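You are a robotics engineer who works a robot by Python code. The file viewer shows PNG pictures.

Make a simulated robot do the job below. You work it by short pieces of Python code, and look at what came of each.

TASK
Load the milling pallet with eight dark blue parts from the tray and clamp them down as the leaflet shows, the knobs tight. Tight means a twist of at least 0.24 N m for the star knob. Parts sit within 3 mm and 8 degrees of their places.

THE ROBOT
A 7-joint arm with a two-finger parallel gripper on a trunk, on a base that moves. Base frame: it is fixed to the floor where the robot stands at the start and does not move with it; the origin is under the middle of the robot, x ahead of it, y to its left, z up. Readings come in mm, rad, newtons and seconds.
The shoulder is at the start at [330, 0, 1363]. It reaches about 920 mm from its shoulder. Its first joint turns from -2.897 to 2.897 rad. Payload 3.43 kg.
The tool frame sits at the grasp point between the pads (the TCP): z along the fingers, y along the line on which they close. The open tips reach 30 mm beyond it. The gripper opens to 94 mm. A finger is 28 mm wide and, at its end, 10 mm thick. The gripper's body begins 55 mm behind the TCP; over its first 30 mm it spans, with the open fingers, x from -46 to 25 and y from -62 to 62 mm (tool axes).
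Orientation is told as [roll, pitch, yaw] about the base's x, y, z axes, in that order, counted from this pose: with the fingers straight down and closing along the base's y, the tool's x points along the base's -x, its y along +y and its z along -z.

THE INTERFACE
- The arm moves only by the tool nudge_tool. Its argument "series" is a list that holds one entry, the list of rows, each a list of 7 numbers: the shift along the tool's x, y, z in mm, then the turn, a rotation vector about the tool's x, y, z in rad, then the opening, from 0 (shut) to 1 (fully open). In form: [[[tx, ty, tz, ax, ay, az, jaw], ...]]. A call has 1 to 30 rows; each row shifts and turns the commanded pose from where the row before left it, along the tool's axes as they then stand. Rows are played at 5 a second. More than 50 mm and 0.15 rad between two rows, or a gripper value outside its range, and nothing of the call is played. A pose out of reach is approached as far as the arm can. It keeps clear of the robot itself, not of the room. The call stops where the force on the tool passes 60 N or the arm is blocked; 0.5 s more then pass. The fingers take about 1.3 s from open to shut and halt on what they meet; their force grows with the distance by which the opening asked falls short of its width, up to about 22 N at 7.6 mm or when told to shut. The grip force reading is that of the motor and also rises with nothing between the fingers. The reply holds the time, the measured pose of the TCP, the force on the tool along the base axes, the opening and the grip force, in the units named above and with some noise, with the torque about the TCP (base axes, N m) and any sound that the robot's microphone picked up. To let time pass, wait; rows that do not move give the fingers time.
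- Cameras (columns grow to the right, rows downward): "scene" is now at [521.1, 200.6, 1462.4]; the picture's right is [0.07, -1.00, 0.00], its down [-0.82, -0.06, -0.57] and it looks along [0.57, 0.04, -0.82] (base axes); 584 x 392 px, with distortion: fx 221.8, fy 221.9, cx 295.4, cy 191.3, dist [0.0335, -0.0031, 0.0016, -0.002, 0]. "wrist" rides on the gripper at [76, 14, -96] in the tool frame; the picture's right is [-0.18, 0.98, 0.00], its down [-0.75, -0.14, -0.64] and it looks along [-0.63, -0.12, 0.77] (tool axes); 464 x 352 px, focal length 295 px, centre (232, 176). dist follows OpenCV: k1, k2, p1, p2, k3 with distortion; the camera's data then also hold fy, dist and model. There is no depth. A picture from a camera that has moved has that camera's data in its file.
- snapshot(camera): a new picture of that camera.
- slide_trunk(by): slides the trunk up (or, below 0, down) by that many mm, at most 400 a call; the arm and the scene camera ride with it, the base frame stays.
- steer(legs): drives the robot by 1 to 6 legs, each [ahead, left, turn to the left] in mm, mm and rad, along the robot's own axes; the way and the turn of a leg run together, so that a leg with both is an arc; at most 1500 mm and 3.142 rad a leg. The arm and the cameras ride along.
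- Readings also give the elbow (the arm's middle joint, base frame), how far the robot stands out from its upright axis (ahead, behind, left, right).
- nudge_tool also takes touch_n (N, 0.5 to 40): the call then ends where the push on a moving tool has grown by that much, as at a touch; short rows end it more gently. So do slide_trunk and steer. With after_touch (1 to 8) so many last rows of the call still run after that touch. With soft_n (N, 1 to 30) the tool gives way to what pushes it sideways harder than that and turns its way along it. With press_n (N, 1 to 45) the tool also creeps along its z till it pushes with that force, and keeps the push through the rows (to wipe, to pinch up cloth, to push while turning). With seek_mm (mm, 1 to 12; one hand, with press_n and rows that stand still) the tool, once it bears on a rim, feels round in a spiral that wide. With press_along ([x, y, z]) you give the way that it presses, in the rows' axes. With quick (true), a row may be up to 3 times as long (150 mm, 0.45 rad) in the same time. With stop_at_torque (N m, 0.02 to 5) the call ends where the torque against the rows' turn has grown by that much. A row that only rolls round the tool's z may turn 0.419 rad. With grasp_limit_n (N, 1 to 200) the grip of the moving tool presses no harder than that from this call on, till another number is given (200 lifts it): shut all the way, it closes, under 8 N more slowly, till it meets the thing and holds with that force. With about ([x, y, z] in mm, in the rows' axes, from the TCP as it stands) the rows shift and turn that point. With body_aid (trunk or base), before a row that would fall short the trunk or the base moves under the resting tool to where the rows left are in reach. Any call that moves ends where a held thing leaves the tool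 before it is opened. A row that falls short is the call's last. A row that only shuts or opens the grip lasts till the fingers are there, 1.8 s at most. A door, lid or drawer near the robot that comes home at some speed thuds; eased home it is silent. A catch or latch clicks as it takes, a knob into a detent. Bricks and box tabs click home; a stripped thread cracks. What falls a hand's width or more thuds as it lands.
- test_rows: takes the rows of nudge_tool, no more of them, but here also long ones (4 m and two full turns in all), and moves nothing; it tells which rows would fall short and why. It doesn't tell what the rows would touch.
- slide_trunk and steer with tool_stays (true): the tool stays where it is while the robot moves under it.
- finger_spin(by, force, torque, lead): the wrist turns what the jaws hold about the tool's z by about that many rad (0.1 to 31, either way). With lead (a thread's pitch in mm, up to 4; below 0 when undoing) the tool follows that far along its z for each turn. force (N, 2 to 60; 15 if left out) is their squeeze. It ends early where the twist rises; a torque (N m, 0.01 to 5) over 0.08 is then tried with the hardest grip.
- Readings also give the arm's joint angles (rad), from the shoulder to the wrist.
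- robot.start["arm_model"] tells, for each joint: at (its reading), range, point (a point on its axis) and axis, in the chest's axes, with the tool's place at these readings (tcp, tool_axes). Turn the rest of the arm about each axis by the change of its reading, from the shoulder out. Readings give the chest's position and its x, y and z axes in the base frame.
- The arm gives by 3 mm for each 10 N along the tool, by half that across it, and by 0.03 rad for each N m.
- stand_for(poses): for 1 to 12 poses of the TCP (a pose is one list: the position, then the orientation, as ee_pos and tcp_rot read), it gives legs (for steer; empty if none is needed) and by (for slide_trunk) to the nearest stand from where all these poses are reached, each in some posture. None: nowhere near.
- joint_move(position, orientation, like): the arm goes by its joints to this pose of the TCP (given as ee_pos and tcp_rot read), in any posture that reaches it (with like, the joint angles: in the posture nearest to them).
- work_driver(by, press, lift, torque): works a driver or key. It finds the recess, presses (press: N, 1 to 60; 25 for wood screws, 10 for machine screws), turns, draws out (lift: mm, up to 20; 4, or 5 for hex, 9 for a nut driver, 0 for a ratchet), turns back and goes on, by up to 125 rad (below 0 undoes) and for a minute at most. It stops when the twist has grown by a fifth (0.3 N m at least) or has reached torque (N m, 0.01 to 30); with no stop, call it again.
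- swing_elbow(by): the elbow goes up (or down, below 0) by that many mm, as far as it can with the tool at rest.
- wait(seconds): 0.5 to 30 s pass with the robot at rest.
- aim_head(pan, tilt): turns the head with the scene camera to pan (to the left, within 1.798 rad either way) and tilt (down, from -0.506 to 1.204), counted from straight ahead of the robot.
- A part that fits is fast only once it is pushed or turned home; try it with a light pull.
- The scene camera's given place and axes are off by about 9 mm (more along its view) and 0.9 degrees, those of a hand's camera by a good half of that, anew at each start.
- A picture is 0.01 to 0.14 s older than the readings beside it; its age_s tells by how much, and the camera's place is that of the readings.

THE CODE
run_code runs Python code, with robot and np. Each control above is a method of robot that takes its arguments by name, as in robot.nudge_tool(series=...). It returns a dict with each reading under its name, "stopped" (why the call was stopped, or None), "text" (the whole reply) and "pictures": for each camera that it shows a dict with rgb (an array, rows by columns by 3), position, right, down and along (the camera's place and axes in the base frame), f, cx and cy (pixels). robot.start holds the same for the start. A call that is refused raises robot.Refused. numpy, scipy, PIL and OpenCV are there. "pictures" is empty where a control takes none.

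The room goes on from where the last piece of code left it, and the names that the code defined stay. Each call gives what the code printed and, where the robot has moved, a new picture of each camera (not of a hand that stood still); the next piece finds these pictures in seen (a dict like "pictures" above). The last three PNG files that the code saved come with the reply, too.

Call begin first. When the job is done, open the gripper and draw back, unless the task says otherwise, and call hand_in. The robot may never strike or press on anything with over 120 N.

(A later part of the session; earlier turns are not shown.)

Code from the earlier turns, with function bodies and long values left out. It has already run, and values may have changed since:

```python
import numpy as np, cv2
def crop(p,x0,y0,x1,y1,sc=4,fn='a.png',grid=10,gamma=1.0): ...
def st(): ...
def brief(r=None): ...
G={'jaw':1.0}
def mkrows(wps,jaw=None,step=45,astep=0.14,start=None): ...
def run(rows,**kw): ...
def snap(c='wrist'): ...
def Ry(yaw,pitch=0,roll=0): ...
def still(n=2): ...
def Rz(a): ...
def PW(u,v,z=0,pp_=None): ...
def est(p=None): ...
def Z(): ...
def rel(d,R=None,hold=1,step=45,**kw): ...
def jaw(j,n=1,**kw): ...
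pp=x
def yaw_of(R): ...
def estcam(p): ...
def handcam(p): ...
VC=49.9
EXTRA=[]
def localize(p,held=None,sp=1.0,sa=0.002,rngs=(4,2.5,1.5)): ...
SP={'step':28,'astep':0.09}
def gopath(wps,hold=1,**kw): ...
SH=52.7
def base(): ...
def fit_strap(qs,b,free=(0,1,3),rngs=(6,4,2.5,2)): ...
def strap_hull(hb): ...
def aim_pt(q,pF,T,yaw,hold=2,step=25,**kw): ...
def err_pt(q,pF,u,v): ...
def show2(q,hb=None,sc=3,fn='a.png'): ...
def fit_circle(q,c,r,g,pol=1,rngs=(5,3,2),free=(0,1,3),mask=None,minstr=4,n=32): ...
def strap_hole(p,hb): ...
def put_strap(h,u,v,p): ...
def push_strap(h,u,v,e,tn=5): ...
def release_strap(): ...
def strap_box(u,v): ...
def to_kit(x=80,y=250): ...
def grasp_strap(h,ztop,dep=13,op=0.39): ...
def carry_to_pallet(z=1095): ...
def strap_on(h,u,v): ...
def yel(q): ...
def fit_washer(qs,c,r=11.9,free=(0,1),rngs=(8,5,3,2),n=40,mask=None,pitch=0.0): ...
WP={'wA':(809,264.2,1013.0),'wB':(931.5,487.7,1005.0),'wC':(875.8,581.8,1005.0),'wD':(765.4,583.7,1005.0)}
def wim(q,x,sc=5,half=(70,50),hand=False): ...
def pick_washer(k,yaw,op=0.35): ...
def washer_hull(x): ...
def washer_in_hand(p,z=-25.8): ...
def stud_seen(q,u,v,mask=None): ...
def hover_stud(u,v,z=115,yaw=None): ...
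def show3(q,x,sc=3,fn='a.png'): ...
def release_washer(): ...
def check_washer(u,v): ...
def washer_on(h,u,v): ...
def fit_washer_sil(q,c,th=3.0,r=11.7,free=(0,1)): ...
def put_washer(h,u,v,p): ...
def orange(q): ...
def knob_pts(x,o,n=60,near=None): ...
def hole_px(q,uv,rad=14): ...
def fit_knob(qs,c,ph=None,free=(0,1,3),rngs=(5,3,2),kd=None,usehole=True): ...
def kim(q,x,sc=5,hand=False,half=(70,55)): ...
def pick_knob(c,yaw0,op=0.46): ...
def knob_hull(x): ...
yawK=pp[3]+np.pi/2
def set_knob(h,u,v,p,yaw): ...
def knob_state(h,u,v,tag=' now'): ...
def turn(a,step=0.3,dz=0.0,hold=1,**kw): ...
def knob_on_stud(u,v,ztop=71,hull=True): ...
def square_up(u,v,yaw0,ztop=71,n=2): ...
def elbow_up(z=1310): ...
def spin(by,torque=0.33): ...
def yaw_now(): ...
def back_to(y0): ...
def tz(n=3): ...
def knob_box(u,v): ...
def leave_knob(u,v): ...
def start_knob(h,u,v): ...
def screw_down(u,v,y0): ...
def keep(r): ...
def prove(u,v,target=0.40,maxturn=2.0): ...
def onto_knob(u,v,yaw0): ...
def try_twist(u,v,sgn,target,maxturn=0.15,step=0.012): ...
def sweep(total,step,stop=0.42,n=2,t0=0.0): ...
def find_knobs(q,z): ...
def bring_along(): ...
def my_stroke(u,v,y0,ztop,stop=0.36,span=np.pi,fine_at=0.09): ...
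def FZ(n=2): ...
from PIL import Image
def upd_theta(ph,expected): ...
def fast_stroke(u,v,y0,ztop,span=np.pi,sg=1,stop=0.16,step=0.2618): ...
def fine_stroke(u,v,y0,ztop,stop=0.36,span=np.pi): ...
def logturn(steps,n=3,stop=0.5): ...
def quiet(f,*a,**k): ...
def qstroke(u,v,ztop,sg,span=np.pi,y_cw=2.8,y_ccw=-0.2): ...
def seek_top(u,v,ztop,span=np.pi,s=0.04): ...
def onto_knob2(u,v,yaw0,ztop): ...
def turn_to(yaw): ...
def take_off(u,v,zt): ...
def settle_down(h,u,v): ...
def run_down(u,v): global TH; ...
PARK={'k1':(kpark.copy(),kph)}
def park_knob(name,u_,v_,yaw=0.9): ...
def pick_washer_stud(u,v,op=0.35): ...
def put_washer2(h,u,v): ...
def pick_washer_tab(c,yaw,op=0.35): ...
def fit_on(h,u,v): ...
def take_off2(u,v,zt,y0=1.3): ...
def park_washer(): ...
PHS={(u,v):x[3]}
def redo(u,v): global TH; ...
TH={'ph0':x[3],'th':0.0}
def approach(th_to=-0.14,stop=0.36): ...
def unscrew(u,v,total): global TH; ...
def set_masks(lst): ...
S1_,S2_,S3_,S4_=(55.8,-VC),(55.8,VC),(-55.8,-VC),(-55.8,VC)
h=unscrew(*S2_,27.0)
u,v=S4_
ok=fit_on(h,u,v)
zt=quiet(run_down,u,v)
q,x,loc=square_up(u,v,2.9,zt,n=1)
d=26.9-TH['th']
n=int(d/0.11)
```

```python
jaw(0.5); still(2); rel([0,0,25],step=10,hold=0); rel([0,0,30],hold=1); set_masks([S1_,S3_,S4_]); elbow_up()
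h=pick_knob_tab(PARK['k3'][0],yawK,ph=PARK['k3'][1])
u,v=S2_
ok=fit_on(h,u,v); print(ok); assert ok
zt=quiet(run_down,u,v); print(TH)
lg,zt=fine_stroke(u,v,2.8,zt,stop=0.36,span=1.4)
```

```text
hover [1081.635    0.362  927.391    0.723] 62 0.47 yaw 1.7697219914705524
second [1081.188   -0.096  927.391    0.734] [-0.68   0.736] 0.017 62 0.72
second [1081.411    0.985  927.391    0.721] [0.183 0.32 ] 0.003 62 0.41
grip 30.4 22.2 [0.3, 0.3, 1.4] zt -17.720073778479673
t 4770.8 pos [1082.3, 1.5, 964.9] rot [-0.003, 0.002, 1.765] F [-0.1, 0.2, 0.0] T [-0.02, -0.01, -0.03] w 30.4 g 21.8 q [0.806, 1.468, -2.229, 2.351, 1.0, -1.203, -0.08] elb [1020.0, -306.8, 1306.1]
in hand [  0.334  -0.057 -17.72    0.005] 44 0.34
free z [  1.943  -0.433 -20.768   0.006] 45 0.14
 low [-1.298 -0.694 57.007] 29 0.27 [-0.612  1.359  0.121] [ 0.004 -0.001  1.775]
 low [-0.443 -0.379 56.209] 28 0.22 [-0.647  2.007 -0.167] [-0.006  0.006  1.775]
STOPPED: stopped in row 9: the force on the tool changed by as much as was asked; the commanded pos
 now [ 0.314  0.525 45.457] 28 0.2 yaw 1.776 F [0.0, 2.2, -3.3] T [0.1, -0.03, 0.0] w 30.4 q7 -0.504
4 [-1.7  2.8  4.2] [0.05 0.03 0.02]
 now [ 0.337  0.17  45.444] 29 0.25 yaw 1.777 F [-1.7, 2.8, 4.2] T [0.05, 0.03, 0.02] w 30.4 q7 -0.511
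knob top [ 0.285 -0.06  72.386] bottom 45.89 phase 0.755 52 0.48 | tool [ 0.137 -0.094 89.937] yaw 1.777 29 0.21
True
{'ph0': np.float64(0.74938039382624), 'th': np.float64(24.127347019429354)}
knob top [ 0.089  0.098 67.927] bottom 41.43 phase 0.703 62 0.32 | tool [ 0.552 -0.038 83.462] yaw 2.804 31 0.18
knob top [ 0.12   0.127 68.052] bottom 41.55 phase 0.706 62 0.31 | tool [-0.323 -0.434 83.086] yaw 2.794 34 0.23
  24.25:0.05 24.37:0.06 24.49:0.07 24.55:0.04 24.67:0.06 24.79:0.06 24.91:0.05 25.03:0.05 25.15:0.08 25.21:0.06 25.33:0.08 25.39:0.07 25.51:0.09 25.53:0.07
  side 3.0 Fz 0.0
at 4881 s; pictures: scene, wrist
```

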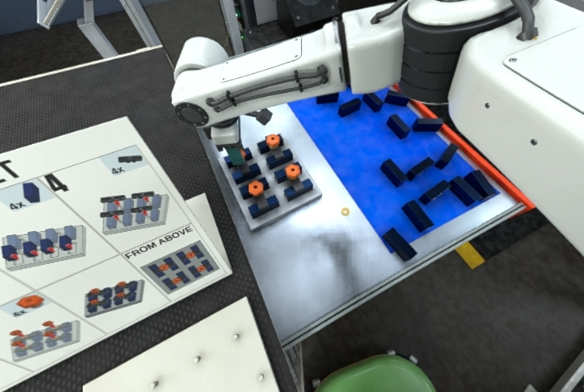

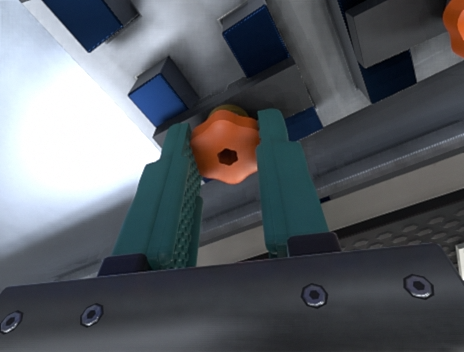

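```python
lg=logturn([0.2]*6+[0.04]*3+[0.015]*30,n=2,stop=0.36); print(tz(4))
jaw(0.5); still(2); q,x,loc=knob_on_stud(u,v,67.5); PHS[u,v]=x[3]; rel([0,0,25],step=10,hold=0); rel([0,0,40],hold=1); set_masks([S1_,S2_,S3_,S4_])
h=unscrew(*S4_,25.0)
park_knob('k2',-195,-60,yaw=yawK); set_masks([S1_,S2_,S3_]); elbow_up()
```

```text
25.73:0.08 25.93:0.10 26.13:0.12 26.33:0.12 26.53:0.18 26.73:0.18 26.77:0.17 26.81:0.17 26.85:0.18 26.86:0.16 26.88:0.14 26.89:0.18 26.91:0.17 26.92:0.14 26.94:0.14 26.95:0.14 26.97:0.21 26.98:0.17 27.00:0.17 27.01:0.16 27.03:0.17 27.04:0.16 27.06:0.15 27.07:0.17 27.09:0.17 27.10:0.18 27.12:0.18 27.13:0.17 27.15:0.18 27.16:0.20 27.18:0.16 27.19:0.18 27.21:0.20 27.22:0.15 27.24:0.15 27.25:0.17 27.27:0.17 27.28:0.20 27.30:0.15
  side 3.7 Fz -0.0
0.12
knob top [ 0.306  0.312 67.671] bottom 41.17 phase 0.693 61 0.46 | tool [-0.216  0.288 83.711] yaw -0.375 28 0.19
top 67.93 phase 0.86
  -0.01:-0.29 -0.03:-0.28 -0.22:-0.14 -0.42:0.04 -0.61:0.01
  side 1.3 Fz 1.4
backed off to -22.66 top 71.88
knob top [-0.26   0.134 72.267] bottom 45.77 phase 0.48 62 0.25 | tool [-0.532  0.107 88.816] yaw 1.51 23 0.19
knob top [-0.118  0.056 72.368] bottom 45.87 phase 0.482 61 0.27 | tool [ 0.237  0.085 88.829] yaw 1.526 32 0.29
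knob top [-0.137  0.065 72.336] bottom 45.84 phase 0.482 61 0.27 | tool [ 0.22   0.099 88.79 ] yaw 1.526 33 0.29
STOPPED: it has come off its thread and is still held
['fingers rolled: -2.618', 'strokes: 2', 'stopped: it has come off its thread and is still held']
t 5011.4 pos [1196.7, 133.9, 1019.2] rot [-0.005, 0.003, -2.14] F [0.0, -0.7, -0.7] T [-0.01, 0.01, -0.02] w 30.4 g 21.9 q [0.372, 1.585, -2.028, 1.944, 1.408, -1.133, -2.546] elb [1104.4, -170.2, 1369.7]
in hand [ -0.494  -0.052 -16.453   0.013] 37 0.18
in hand [ -0.468  -0.131 -16.453   0.007] 38 0.23
t 5019.2 pos [1195.6, 131.6, 1063.9] rot [-0.007, 0.007, -2.141] F [0.1, 0.1, -0.5] T [-0.01, 0.05, 0.0] w 30.4 g 21.5 q [0.398, 1.648, -1.951, 1.993, 1.484, -1.183, -2.552] elb [1100.8, -176.9, 1391.4]
STOPPED: stopped in row 11: the force on the tool changed by as much as was asked; the commanded po
0 [-0.5  0.2  1.9] [1081.4   -0.1  944.5]
[1079.643   -0.302  927.391    0.731] 62 0.5019731868424834 [1079.518   -0.438  944.219]
at 5032 s; pictures: scene, wrist
```

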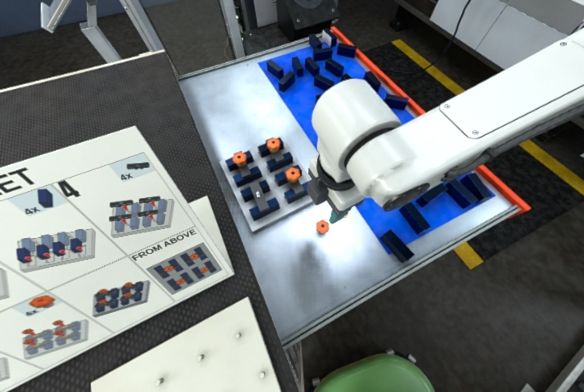

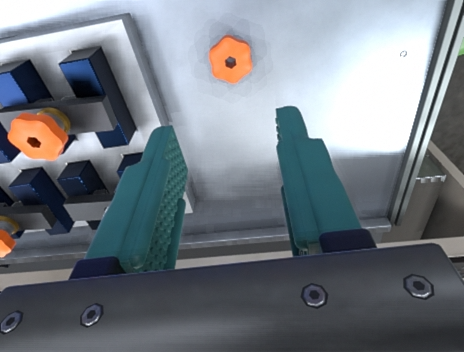

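```python
hw=pick_washer_tab(WP['wp'],yawK)
rel([0,0,100],step=15,hold=0); elbow_up()
okw=put_washer2(hw,*S4_); print(okw); assert okw
elbow_up()
h=pick_knob_tab(PARK['k2'][0],yawK,ph=PARK['k2'][1])
u,v=S4_
ok=fit_on(h,u,v); print(ok)
```

```text
hover [1102.058  -72.194  904.2     11.9      0.   ] 34 0.5
second [1102.137  -72.339  904.2     11.9      0.   ] [-0.77  -0.083] 34 0.42
STOPPED: stopped in row 10: the force on the tool changed by as much as was asked; the commanded po
tool above washer top 26.503713339288197 [-1.1, 0.4, 2.4]
grip 20.3 22.2 [0.9, -0.8, 1.5]
washer [ -1.503  -0.328 -25.5  ] 10 0.15 hole [ -1.438   0.006 -25.5     4.469] 32 0.19
 low [-0.356 -0.778 62.004] 31 0.21
 low [-0.12   0.674 59.805] 28 0.24
 low [ 0.455 -0.639 60.402] 33 0.21
 low [-0.124  0.086 60.633] 30 0.31
STOPPED: stopped in row 12: the force on the tool changed by as much as was asked; the commanded po
 end [-0.379 -0.299 41.   ] 29 0.31 [-1.0, -0.4, 1.4] 20.3
washer on pallet [ 0.875  1.605 38.675] 34 0.12
True
hover [1079.632   -1.297  927.391    0.757] 62 0.53 yaw 1.8041779363628767
second [1080.996    0.449  927.391    0.742] [-0.112  0.853] -0.016 62 0.59
second [1079.837   -0.362  927.391    0.738] [-0.699 -0.268] -0.02 63 0.6
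second [1079.898   -1.119  927.391    0.727] [ 0.482 -0.206] -0.03 62 0.6
grip 30.6 22.2 [0.4, 0.1, -0.5] zt -16.143562179193168
t 5069.3 pos [1079.9, 1.2, 964.2] rot [0.001, 0.0, 1.805] F [0.8, 0.4, 0.0] T [-0.01, 0.0, -0.02] w 30.6 g 22.4 q [0.848, 1.361, -2.217, 2.316, 0.956, -1.276, -0.176] elb [1000.9, -314.5, 1285.7]
in hand [ -0.533   0.016 -16.144   1.047] 44 0.31
free z [  1.102  -0.401 -19.245   1.044] 45 0.17
 low [-0.037  0.336 58.078] 26 0.25 [0.274 0.837 0.115] [0.003 0.    1.778]
STOPPED: stopped in row 11: the force on the tool changed by as much as was asked; the commanded po
 now [ 0.126  0.489 45.636] 34 0.26 yaw 1.778 F [-0.4, 1.3, -0.9] T [0.02, -0.02, -0.02] w 30.6 q7 -0.222
3 [-2.7  3.2  2.3] [-0.02  0.07 -0.06]
 now [ 0.084  0.433 45.589] 33 0.26 yaw 1.779 F [-2.7, 3.2, 2.3] T [-0.02, 0.07, -0.06] w 30.6 q7 -0.225
knob top [-0.052  0.01  72.895] bottom 46.39 phase 0.75 42 0.36 | tool [ 0.124  1.07  88.511] yaw 1.779 33 0.26
True
at 5083 s; pictures: scene, wrist, a.png
```

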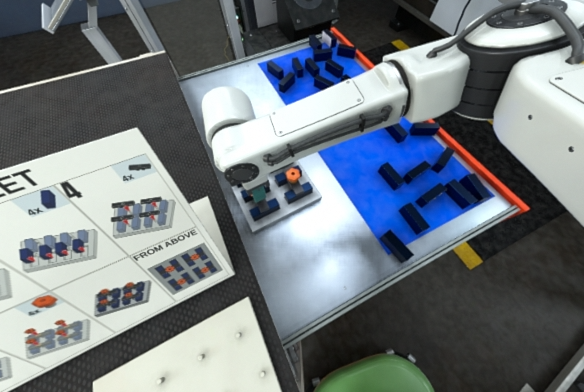

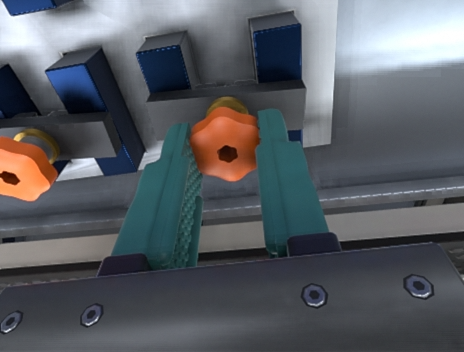

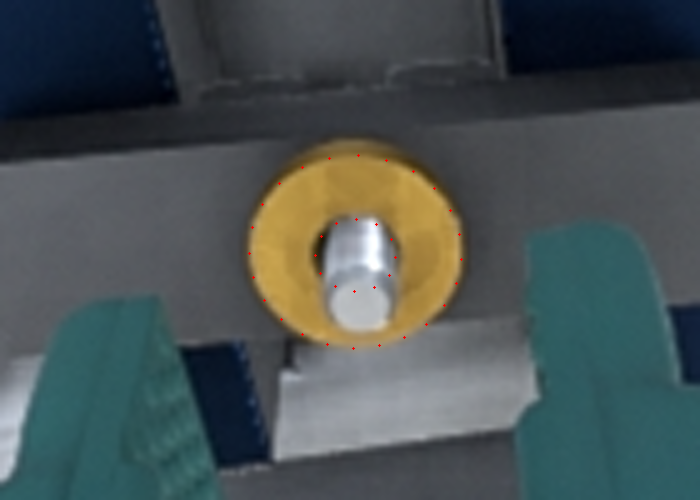

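```python
zt=quiet(run_down,u,v); print(TH)
lg,zt=fine_stroke(u,v,2.8,zt,stop=0.36,span=1.4)
```

```text
{'ph0': np.float64(0.7475833382864185), 'th': np.float64(23.787077930090454)}
knob top [ 0.032  0.07  68.193] bottom 41.69 phase 1.045 62 0.57 | tool [-0.03   0.169 83.211] yaw 3.115 20 0.24
knob top [ 0.028  0.061 68.202] bottom 41.7 phase 1.038 62 0.51 | tool [-0.025  0.157 83.23 ] yaw 3.115 19 0.21
  23.91:0.07 23.97:0.05 24.09:0.03 24.21:0.02 24.33:0.06 24.45:0.05 24.57:0.04 24.69:0.04 24.81:0.05 24.93:0.11 24.99:0.05 25.11:0.08 25.17:0.08 25.19:0.07
  side 1.3 Fz 1.2
at 5180 s; pictures: scene, wrist
```

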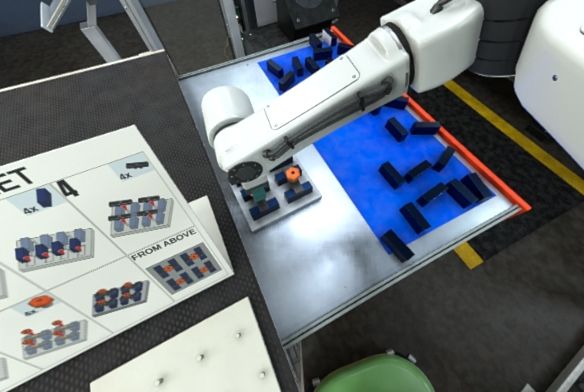

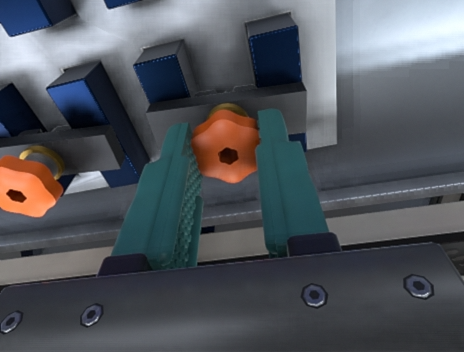

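```python
lg=logturn([-0.25]*6,n=6,stop=0.4)
jaw(0.5); back_to(2.9); q,x,loc=square_up(u,v,2.9,68.2,n=2); upd_theta(x[3],TH['th'])
jaw(0.0); still(1)
lgA=logturn([0.2]*15,n=6,stop=0.3)
jaw(0.5); back_to(2.0); q,x,loc=square_up(u,v,2.0,67.6,n=2); upd_theta(x[3],TH['th'])
jaw(0.0); still(1)
lgB=logturn([0.025]*40,n=2,stop=0.36); print(tz(5))
```

```text
24.94:-0.03 24.69:-0.02 24.44:0.01 24.19:-0.02 23.94:-0.04 23.69:-0.03
  side 2.1 Fz 0.6
knob top [ 0.051  0.141 68.276] bottom 41.78 phase 0.093 63 0.57 | tool [-1.26  -0.005 83.472] yaw -3.072 17 0.22
knob top [ 0.073  0.233 68.335] bottom 41.83 phase 0.094 62 0.48 | tool [ 0.737  0.603 84.685] yaw -3.045 17 0.17
knob top [ 0.065  0.2   68.275] bottom 41.77 phase 0.1 62 0.59 | tool [ 0.284 -0.107 84.26 ] yaw -3.046 17 0.18
  23.89:0.03 24.09:0.04 24.29:0.03 24.49:-0.01 24.69:0.04 24.89:0.08 25.09:0.06 25.29:0.05 25.49:0.09 25.69:0.10 25.89:0.10 26.09:0.10 26.29:0.10 26.49:0.17 26.69:0.14
  side 3.5 Fz -0.0
knob top [-0.038 -0.015 67.398] bottom 40.9 phase 0.251 61 0.24 | tool [ 1.478 -1.165 85.408] yaw 2.333 22 0.29
knob top [-0.115 -0.044 67.396] bottom 40.9 phase 0.266 62 0.36 | tool [-0.506 -0.129 82.717] yaw 2.342 25 0.35
knob top [-0.123 -0.047 67.381] bottom 40.88 phase 0.262 61 0.32 | tool [-0.515 -0.128 82.707] yaw 2.342 25 0.32
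  26.69:0.15 26.72:0.22 26.74:0.20 26.77:0.22 26.79:0.20 26.82:0.22 26.84:0.21 26.87:0.20 26.89:0.18 26.92:0.19 26.94:0.22 26.97:0.21 26.99:0.21 27.02:0.23 27.04:0.23 27.07:0.35 27.09:0.65
  side 3.3 Fz 0.1
0.592
at 5259 s; pictures: scene, wrist
```

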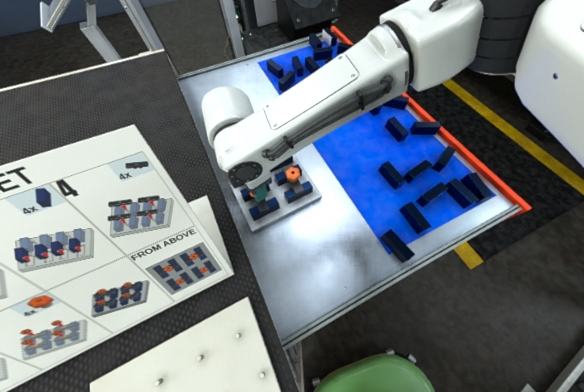

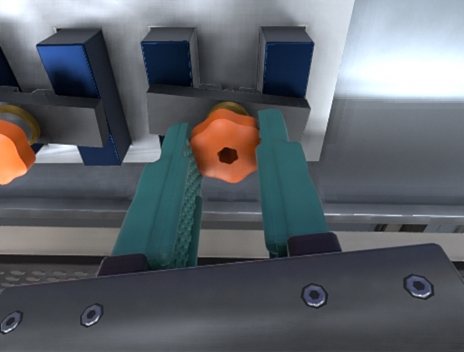

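```python
jaw(0.5); still(2); q,x,loc=knob_on_stud(u,v,67.5); PHS[u,v]=x[3]; rel([0,0,25],step=10,hold=0); rel([0,0,40],hold=1); set_masks([S1_,S2_,S3_,S4_]); elbow_up()
u,v=S2_
q,x,loc=onto_knob2(u,v,2.8,67.5); TH={'ph0':0.749,'th':27.3}; print(upd_theta(x[3],27.3))
jaw(0.0); still(2)
lg=logturn([0.025]*70,n=2,stop=0.36); print(tz(5)); brief()
```

```text
knob top [-0.152  0.011 67.87 ] bottom 41.37 phase 0.935 64 0.38 | tool [-0.766  0.967 83.515] yaw 1.911 25 0.25
knob top [ 0.016  0.019 67.379] bottom 40.88 phase 0.687 63 0.27 | tool [ -0.274   2.615 105.801] yaw 2.803 36 0.34
knob top [ 0.116  0.117 67.95 ] bottom 41.45 phase 0.694 62 0.3 | tool [-0.776 -0.576 84.811] yaw 2.787 33 0.23
knob top [ 0.02   0.021 67.479] bottom 40.98 phase 0.68 61 0.26 | tool [ 0.211 -0.091 84.265] yaw 2.785 30 0.34
knob top [ 0.015  0.016 67.474] bottom 40.97 phase 0.683 61 0.31 | tool [ 0.211 -0.098 84.264] yaw 2.785 30 0.32
27.292863563686122
  27.32:0.18 27.34:0.21 27.37:0.56
  side 1.1 Fz 0.2
0.518
t 5275.2 pos [1305.4, 155.3, 1009.6] rot [0.0, -0.005, 2.728] F [-0.6, -0.9, 1.2] T [-0.03, -0.01, 0.49] w 30.5 g 22.3 q [0.202, 1.499, -1.929, 1.44, 1.552, -1.206, -1.48] elb [1114.5, -102.0, 1331.9]
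at 5275 s; pictures: scene, wrist
```

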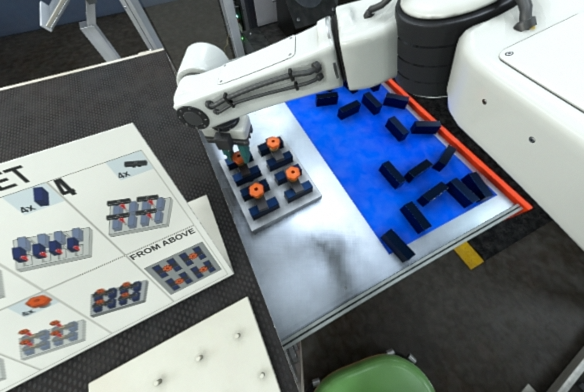

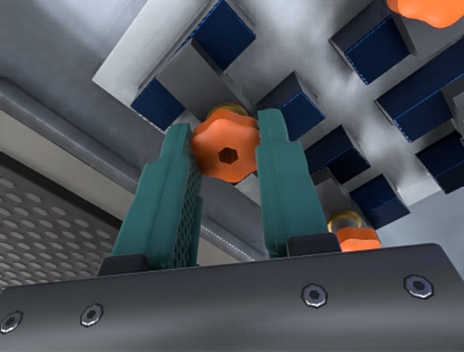

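```python
jaw(0.5); still(2); q,x,loc=knob_on_stud(u,v,67.5); PHS[u,v]=x[3]; rel([0,0,25],step=10,hold=0); rel([0,0,40],hold=1); elbow_up()
h=unscrew(*S1_,25.15)
park_knob('k4',-195,-60,yaw=yawK); set_masks([S2_,S3_,S4_]); elbow_up()
h=unscrew(*S4_,27.05)
park_knob('k2',-195,0,yaw=yawK); set_masks([S2_,S3_]); elbow_up()
```

```text
knob top [ 0.071  0.065 67.599] bottom 41.1 phase 0.658 64 0.25 | tool [ 1.081 -0.58  84.303] yaw 2.711 29 0.22
top 67.2 phase 0.69
  -0.01:-0.31 -0.03:-0.38 -0.27:-0.26 -0.52:-0.12 -0.76:-0.03
  side 2.1 Fz 0.1
backed off to -22.86 top 71.77
knob top [-0.252  0.119 72.108] bottom 45.61 phase 0.506 62 0.21 | tool [-0.59  -0.374 87.185] yaw 1.537 41 0.35
knob top [-0.012  0.005 72.271] bottom 45.77 phase 0.51 62 0.18 | tool [-0.562 -0.295 88.585] yaw 1.558 44 0.42
knob top [-0.033  0.015 72.227] bottom 45.73 phase 0.51 62 0.2 | tool [-0.592 -0.307 88.574] yaw 1.558 44 0.38
STOPPED: it has come off its thread and is still held
['fingers rolled: -5.236', 'strokes: 3', 'stopped: it has come off its thread and is still held']
t 5383.1 pos [1324.8, 57.4, 1017.4] rot [0.004, -0.007, -2.625] F [0.2, 0.1, 0.1] T [-0.03, 0.01, 0.0] w 30.5 g 21.9 q [0.421, 1.311, -1.751, 1.457, 1.328, -1.375, -2.578] elb [1087.7, -175.1, 1299.5]
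in hand [ -0.203   0.035 -16.347   1.038] 41 0.28
in hand [ -0.101  -0.164 -16.347   0.009] 42 0.22
t 5391.0 pos [1324.5, 56.1, 1063.3] rot [0.004, -0.007, -2.625] F [0.5, 0.2, -0.9] T [0.01, 0.01, -0.03] w 30.5 g 21.9 q [0.442, 1.365, -1.696, 1.518, 1.37, -1.445, -2.559] elb [1088.9, -186.0, 1318.6]
STOPPED: stopped in row 12: the force on the tool changed by as much as was asked; the commanded po
3 [-1.1  1.4  3.4] [1081.7   -0.8  943.1]
[1081.368    0.077  927.391    0.714] 62 0.4949072060518923 [1081.168   -1.253  942.619]
top 67.6 phase 0.934
  -0.01:-0.07 -0.03:-0.16 -0.27:-0.15 -0.51:-0.15 -0.75:-0.10 -0.99:-0.09 -1.22:-0.11 -1.46:-0.07 -1.70:-0.04 -1.94:-0.09 -2.18:-0.07 -2.42:-0.05 -2.66:-0.05
  side 2.9 Fz 1.0
backed off to -24.73 top 71.91
knob top [-0.304  0.131 72.831] bottom 46.33 phase 0.551 63 0.38 | tool [-0.454 -0.593 88.236] yaw 1.573 26 0.24
knob top [-0.272  0.107 72.768] bottom 46.27 phase 0.553 61 0.28 | tool [-0.392 -0.522 89.558] yaw 1.604 27 0.29
knob top [-0.076  0.029 73.071] bottom 46.57 phase 0.556 62 0.28 | tool [ 0.497  0.284 88.407] yaw 1.604 33 0.36
knob top [-0.068  0.026 73.114] bottom 46.61 phase 0.556 62 0.26 | tool [ 0.502  0.289 88.433] yaw 1.604 33 0.34
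STOPPED: it has come off its thread and is still held
['fingers rolled: -2.618', 'strokes: 2', 'stopped: it has come off its thread and is still held']
t 5504.6 pos [1195.6, 132.7, 1017.8] rot [-0.001, -0.002, -2.062] F [0.8, 0.1, -0.3] T [-0.01, 0.02, 0.0] w 30.7 g 21.0 q [0.367, 1.536, -2.042, 1.915, 1.368, -1.143, -2.625] elb [1102.5, -165.9, 1368.5]
in hand [ -1.132   0.154 -15.319   0.021] 44 0.84
in hand [ -0.839   0.001 -15.319   0.017] 38 0.41
t 5512.5 pos [1195.3, 131.9, 1062.1] rot [-0.001, -0.002, -2.062] F [0.5, 0.4, 0.0] T [0.0, 0.0, 0.0] w 30.4 g 21.7 q [0.389, 1.599, -1.969, 1.969, 1.44, -1.196, -2.627] elb [1098.6, -173.0, 1395.4]
STOPPED: stopped in row 12: the force on the tool changed by as much as was asked; the commanded po
1 [-0.2  0.2  1.7] [1068.6   57.6  942.9]
[1069.087   57.414  927.391    0.723] 62 0.42679364620603844 [1068.415   57.677  942.544]
at 5527 s; pictures: scene, wrist
```

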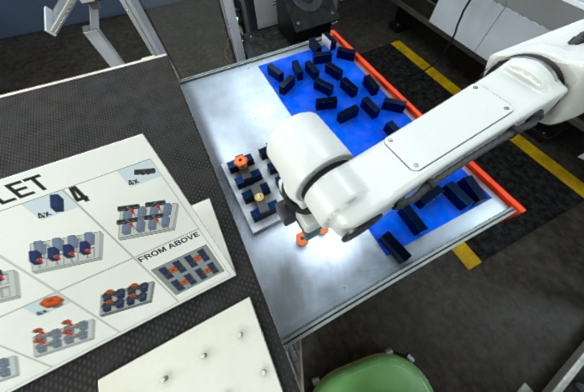

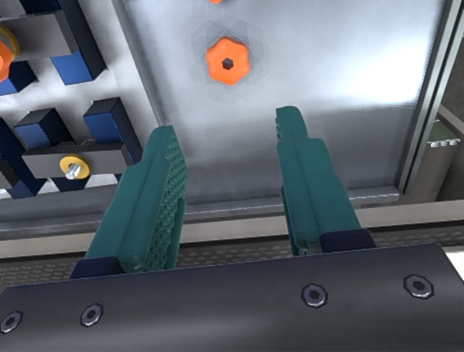

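```python
G['jaw']=1.0; CMP={}
for s_ in (S4_,S1_):
    for yw,nm in ((yawK,'a'),(pp[3],'b')):
        off=Rz(yw-pp[3])@np.array([-12.,0,0])
        gopath([(PW(s_[0],s_[1],130),yw),(PW(s_[0]+off[0],s_[1]+off[1],104),yw)],hold=3); q=localize(snap(),sp=2); CMP[s_,nm]=q
        b,n,m=fit_strap([q],np.r_[PW(*s_,38),pp[3]],rngs=(4,2.5,2)); x,n2,m2=fit_washer([q],PW(*s_,41),rngs=(4,3,2))
        print(s_,nm,'strap',(Rz(pp[3]).T@(b[:3]-PW(*s_,0))).round(2),round(b[3]-pp[3],3),n,round(m,2),'washer',(Rz(pp[3]).T@(x[:3]-PW(*s_,0))).round(2),n2,round(m2,2))
        rel([0,0,25],hold=0)
ims=[crop(CMP[s_,nm],130,10,330,190,4,None,grid=0,gamma=0.7) for nm in 'ab' for s_ in (S4_,S1_)]
Image.fromarray(np.vstack([np.hstack(ims[:2]),np.hstack(ims[2:])])).save('a.png')
```

```text
(-55.8, 49.9) a strap [ 0.29 -0.53 38.  ] -0.096 32 0.28 washer [ 0.01  0.56 41.  ] 33 0.21
(-55.8, 49.9) b strap [ 0.5 -0.5 38. ] -0.096 43 0.31 washer [ 0.77 -0.47 41.  ] 34 0.06
(55.8, -49.9) a strap [ 0.27 -0.77 38.  ] -0.057 34 0.23 washer [ 0.18  1.43 41.  ] 32 0.31
(55.8, -49.9) b strap [ 0.93 -0.58 38.  ] -0.059 40 0.34 washer [ 1.14  0.67 41.  ] 34 0.14
at 5546 s; pictures: scene, wrist, a.png
```

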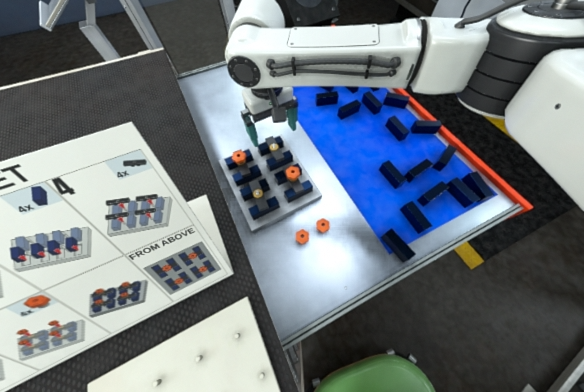

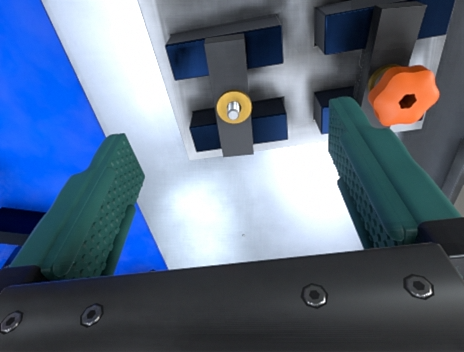

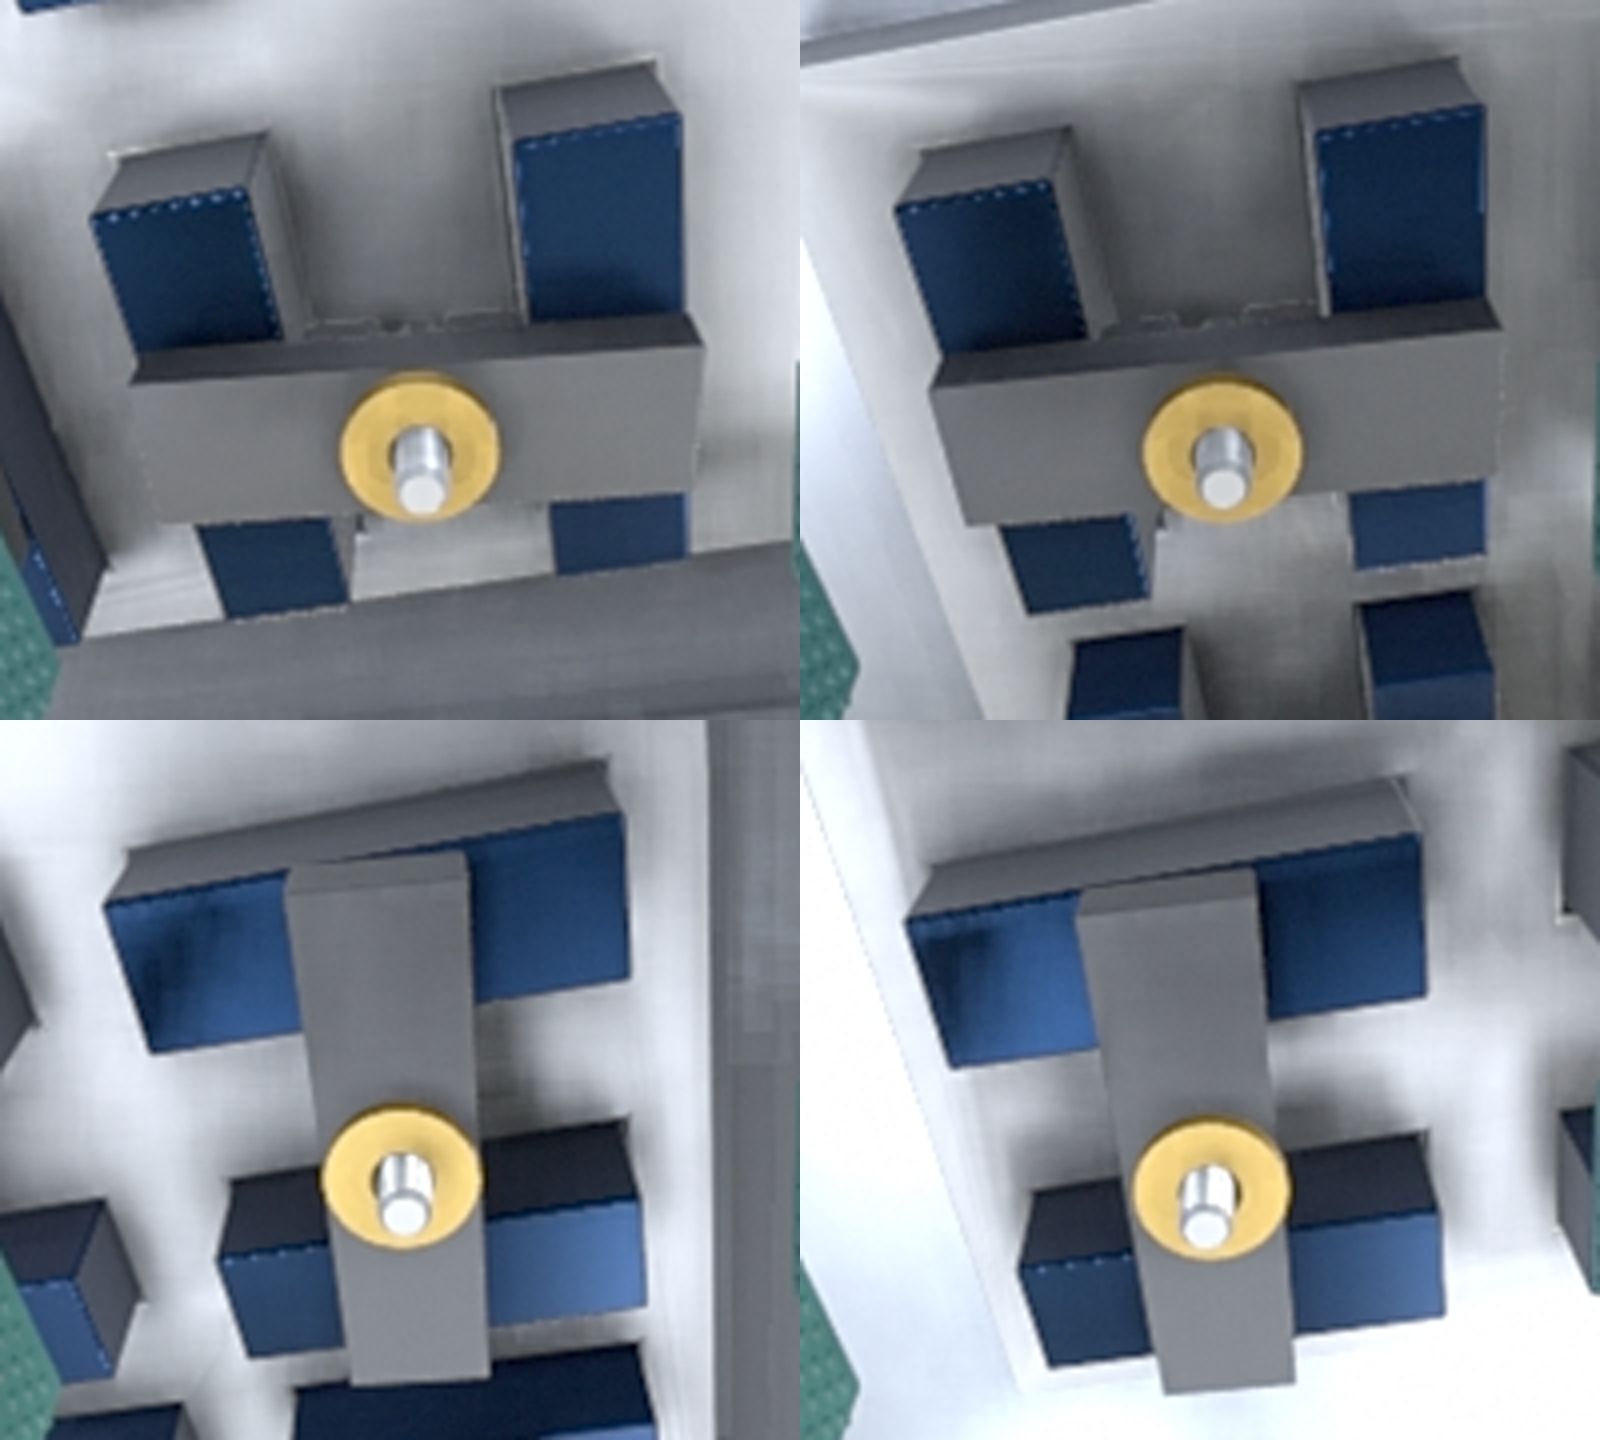

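```python
def lift_strap(u,v):
    h={}; G['jaw']=0.42; P_,_=est(); yw=pp[3]
    gopath([((P_[0],P_[1],max(P_[2],PW(0,0,130)[2])),yaw_now()),(PW(u,v,130),yw),(PW(u,v,92),yw)],hold=2)
    for it in range(4):
        q=localize(snap(),sp=1.5); tl=Rz(pp[3]).T@(q['P']-PW(u,v,0)); print(' tool',tl,q['n'],round(q['m'],2))
        if it>0 and np.abs(tl[:2]).max()<0.7: break
        run(mkrows([(PW(u,v,76),Ry(yw))],start=(q['P'],q['R']),step=8)+[Z()]*2)
    r=rel([0,0,55.0-tl[2]],hold=0,step=3,touch_n=3)
    if r.get('stopped'): raise RuntimeError('touch on the way down')
    still(2); jaw(0.0); still(3); print('grip',st()['width'],st()['grip_force'],st()['wrist_force'])
    assert 20<st()['width']<26
    q=localize(snap(),sp=1.5); h['tl']=Rz(pp[3]).T@(q['P']-PW(u,v,0)); h['yaw']=yaw_of(q['R']); print(' gripped at',h['tl'],round(h['yaw']-pp[3],3),q['n'],round(q['m'],2))
    r=run([[0,0,-2,0,0,0,0.0]]*4+[Z()],touch_n=6); print(r.get('stopped')); keep(robot.wait(seconds=2))
    for k in range(4):
        q=localize(snap(),sp=1.5); tl=Rz(pp[3]).T@(q['P']-PW(u,v,0))
        if tl[2]>h['tl'][2]+37: break
        r=run([[0,0,-2.5,0,0,0,0.0]]*int(np.ceil((h['tl'][2]+40-tl[2])/2.5))+[Z()],touch_n=6)
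    keep(robot.wait(seconds=2)); h['held']=snap(); brief()
    hb,n,m=fit_strap([handcam(h['held'])],[-h['tl'][0],-h['tl'][1],38-h['tl'][2],0.004],free=(0,1)); h['hb']=hb; print('in hand',hb,n,round(m,2))
    x,n,m=fit_washer([handcam(h['held'])],[hb[0],hb[1],41-h['tl'][2]],rngs=(4,3,2)); print('washer',x[:3],n,round(m,2))
    return h
hs4=lift_strap(*S4_)
crop(hs4['held'],130,40,330,240,4,'a.png',grid=0,gamma=0.7)
```

```text
tool [-0.541  0.401 90.218] 31 0.54
 tool [ 0.539  0.516 76.541] 23 0.35
grip 23.9 21.8 [-0.3, 0.1, 1.7]
 gripped at [ 1.095 -0.026 55.32 ] -0.0 19 0.5
None
t 5562.5 pos [1197.0, 134.2, 1022.7] rot [0.001, 0.001, 0.203] F [-0.7, 0.0, -1.9] T [-0.01, 0.0, 0.02] w 23.9 g 22.1 q [0.457, 1.281, -1.742, 1.946, 1.237, -1.524, 1.312] elb [1076.6, -188.3, 1255.0]
in hand [ -0.518  -0.005 -17.32    0.004] 18 0.19
washer [  0.211  -0.285 -14.32 ] 19 0.25
at 5563 s; pictures: scene, wrist, a.png
```

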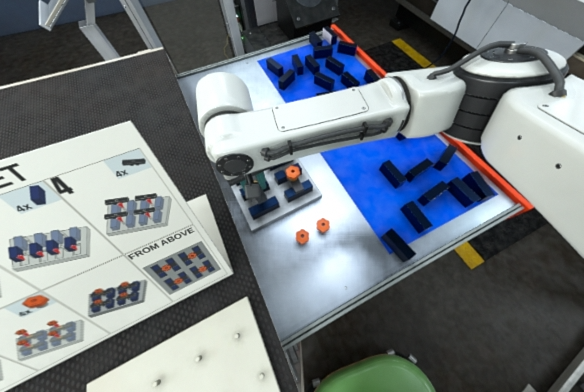

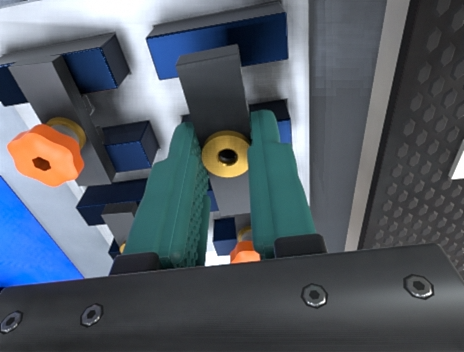

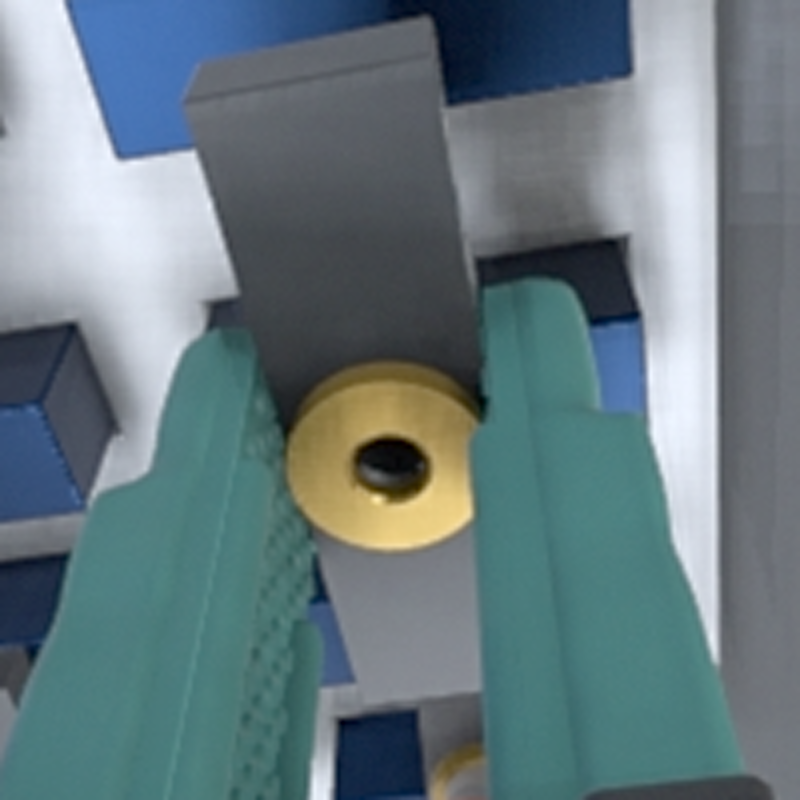

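```python
rel([0,0,22],step=6,hold=0); elbow_up()
yw=pp[3]; SPold=dict(SP); SP['step']=18
gopath([(PW(-150,-30,120),yw),(PW(-190,-140,110),yw),(PW(-190,-140,50),yw)],hold=1); SP.update(SPold); elbow_up(); print(st()['width'])
r=rel([0,0,-20],step=4,hold=0,touch_n=3); assert not r.get('stopped')
r=rel([0,0,-28],step=1.5,hold=0,touch_n=3); assert r.get('stopped'); brief()
for i in range(10):
    Fb,Tb,Pb=FZ(2)
    if Fb[2]>2.5: break
    run([[0,0,0.5,0,0,0,0.0],Z()])
q=estcam(snap()); SPARK=q['P'].copy(); print(i,Fb,SPARK)
jaw(0.42); still(2); rel([0,0,25],step=8,hold=2); p=snap(); crop(p,130,20,330,220,4,'b.png',grid=0,gamma=0.7)
rel([0,0,100],hold=0); elbow_up(); gopath([(PW(0,-130,130),yw)],hold=0)
hs1=lift_strap(*S1_)
crop(hs1['held'],130,40,330,240,4,'a.png',grid=0,gamma=0.7)
```

```text
23.9
STOPPED: stopped in row 13: the force on the tool changed by as much as was asked; the commanded po
t 5573.6 pos [1103.1, -78.7, 938.3] rot [0.001, 0.001, 0.203] F [-1.0, -0.9, -1.1] T [0.0, -0.02, -0.01] w 23.9 g 21.9 q [1.009, 1.414, -2.25, 2.25, 0.983, -1.178, 1.21] elb [963.7, -355.1, 1287.1]
4 [-0.6 -1.6  3.6] [1102.668  -78.2    937.625]
 tool [ 0.294  2.391 92.091] 31 0.3
 tool [ 0.678 -0.428 76.774] 29 0.2
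grip 23.9 22.0 [-1.2, -0.4, 2.1]
 gripped at [ 0.513 -0.453 54.912] 0.001 27 0.27
None
t 5601.0 pos [1325.0, 56.6, 1021.1] rot [0.001, 0.001, 0.203] F [0.2, 0.3, -2.7] T [-0.03, -0.03, 0.01] w 23.9 g 21.8 q [0.419, 1.45, -1.843, 1.506, 1.463, -1.293, 0.911] elb [1095.6, -180.8, 1317.7]
in hand [  0.705   0.13  -16.912   0.004] 23 0.34
washer [  1.275   0.085 -13.912] 19 0.32
at 5601 s; pictures: scene, wrist, b.png, a.png
```

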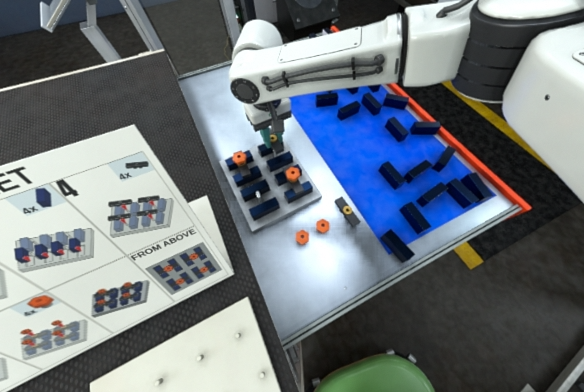

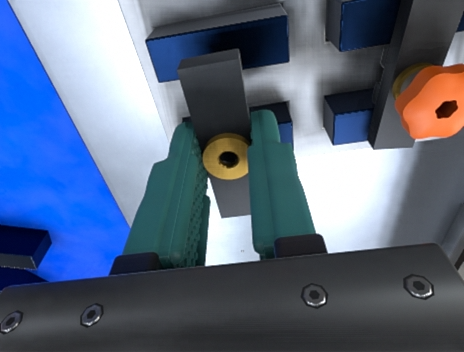

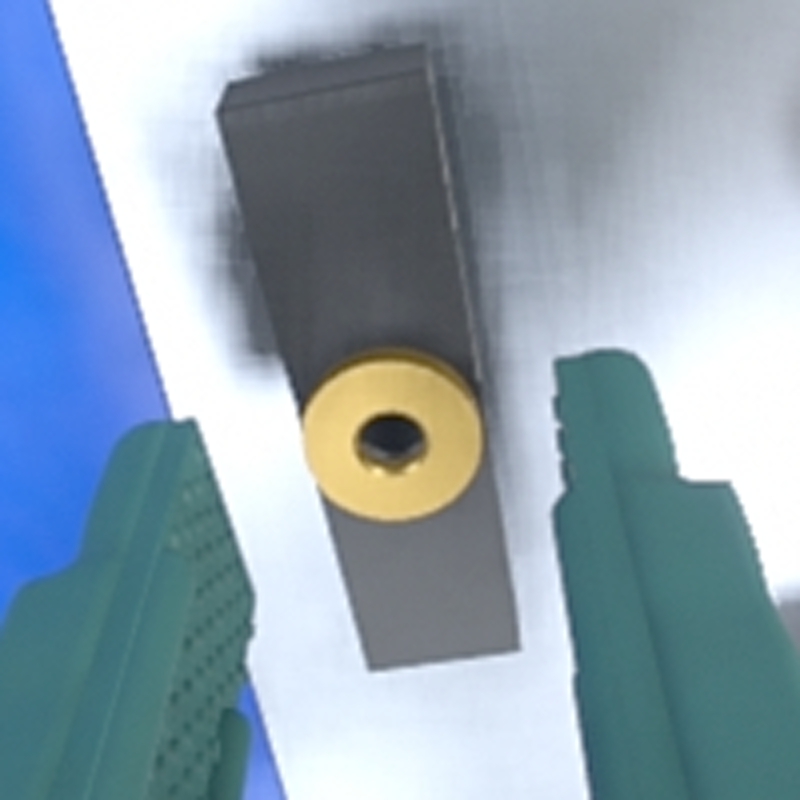

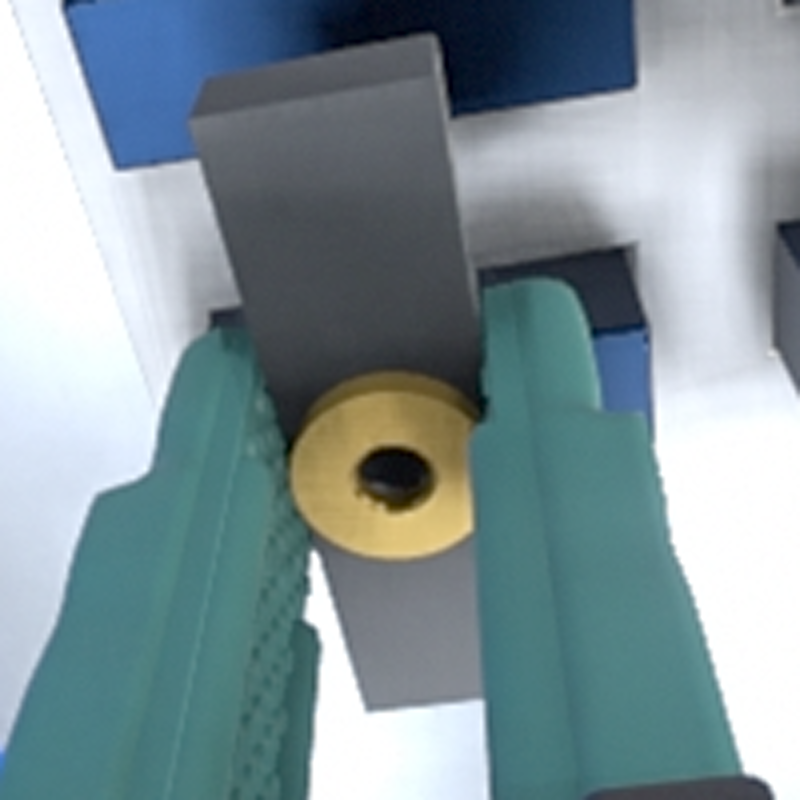

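```python
def set_all_masks(straps,knobs): EXTRA[:]=[strap_box(*s_) for s_ in straps]+[knob_box(*s_) for s_ in knobs]
def seat_strap(h,u,v,pF):
    yw=pp[3]; held=strap_hull(np.r_[pF,0.0]); pF=np.array(pF,float)
    P_,_=est(); SPold=dict(SP); SP['step']=18
    try: gopath([((P_[0],P_[1],max(P_[2],PW(0,0,120)[2])),yw),(PW(u,v,120),yw),(PW(u,v,102),yw)],hold=2)
    finally: SP.update(SPold)
    assert st()['width']>20
    q=localize(snap(),held,sp=2,sa=0.003,rngs=(6,4,2.5,1.5)); aim_pt(q,pF,PW(u,v,SH+19),yw,step=6)
    for it in range(5):
        q=localize(snap(),held,sp=1.5); e=err_pt(q,pF,u,v); print(' low',e,q['n'],round(q['m'],2))
        if np.abs(e[:2]).max()<0.5 or it==4: break
        aim_pt(q,pF,PW(u,v,SH+18),yw)
    for i in range(6):
        r=rel([0,0,-e[2]+34],hold=0,step=2.5,touch_n=3 if i==0 else 5); z0=e[2]
        q=localize(snap(),held,sp=1.5); e=err_pt(q,pF,u,v); print(' end',e,q['n'],round(q['m'],2),st()['wrist_force']); h['end']=q
        if e[2]<39.2 or (i>1 and abs(z0-e[2])<0.5): break
        d=-Rz(pp[3])@np.r_[e[:2]*0.8,0]; rel(d,hold=1)
    return e
set_all_masks([S2_,S3_],[S2_,S3_])
e=seat_strap(hs1,*S4_,[0.5,0.1,-16.9])
crop(hs1['end'],130,40,330,240,4,'a.png',grid=0,gamma=0.7)
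```

```text
low [ 0.05   0.76  71.889] 35 0.27
 low [-0.307  0.008 71.258] 34 0.29
STOPPED: stopped in row 15: the force on the tool changed by as much as was asked; the commanded po
 end [ 0.093 -0.419 38.216] 19 0.38 [-0.5, -0.8, -2.8]
at 5609 s; pictures: scene, wrist, a.png
```

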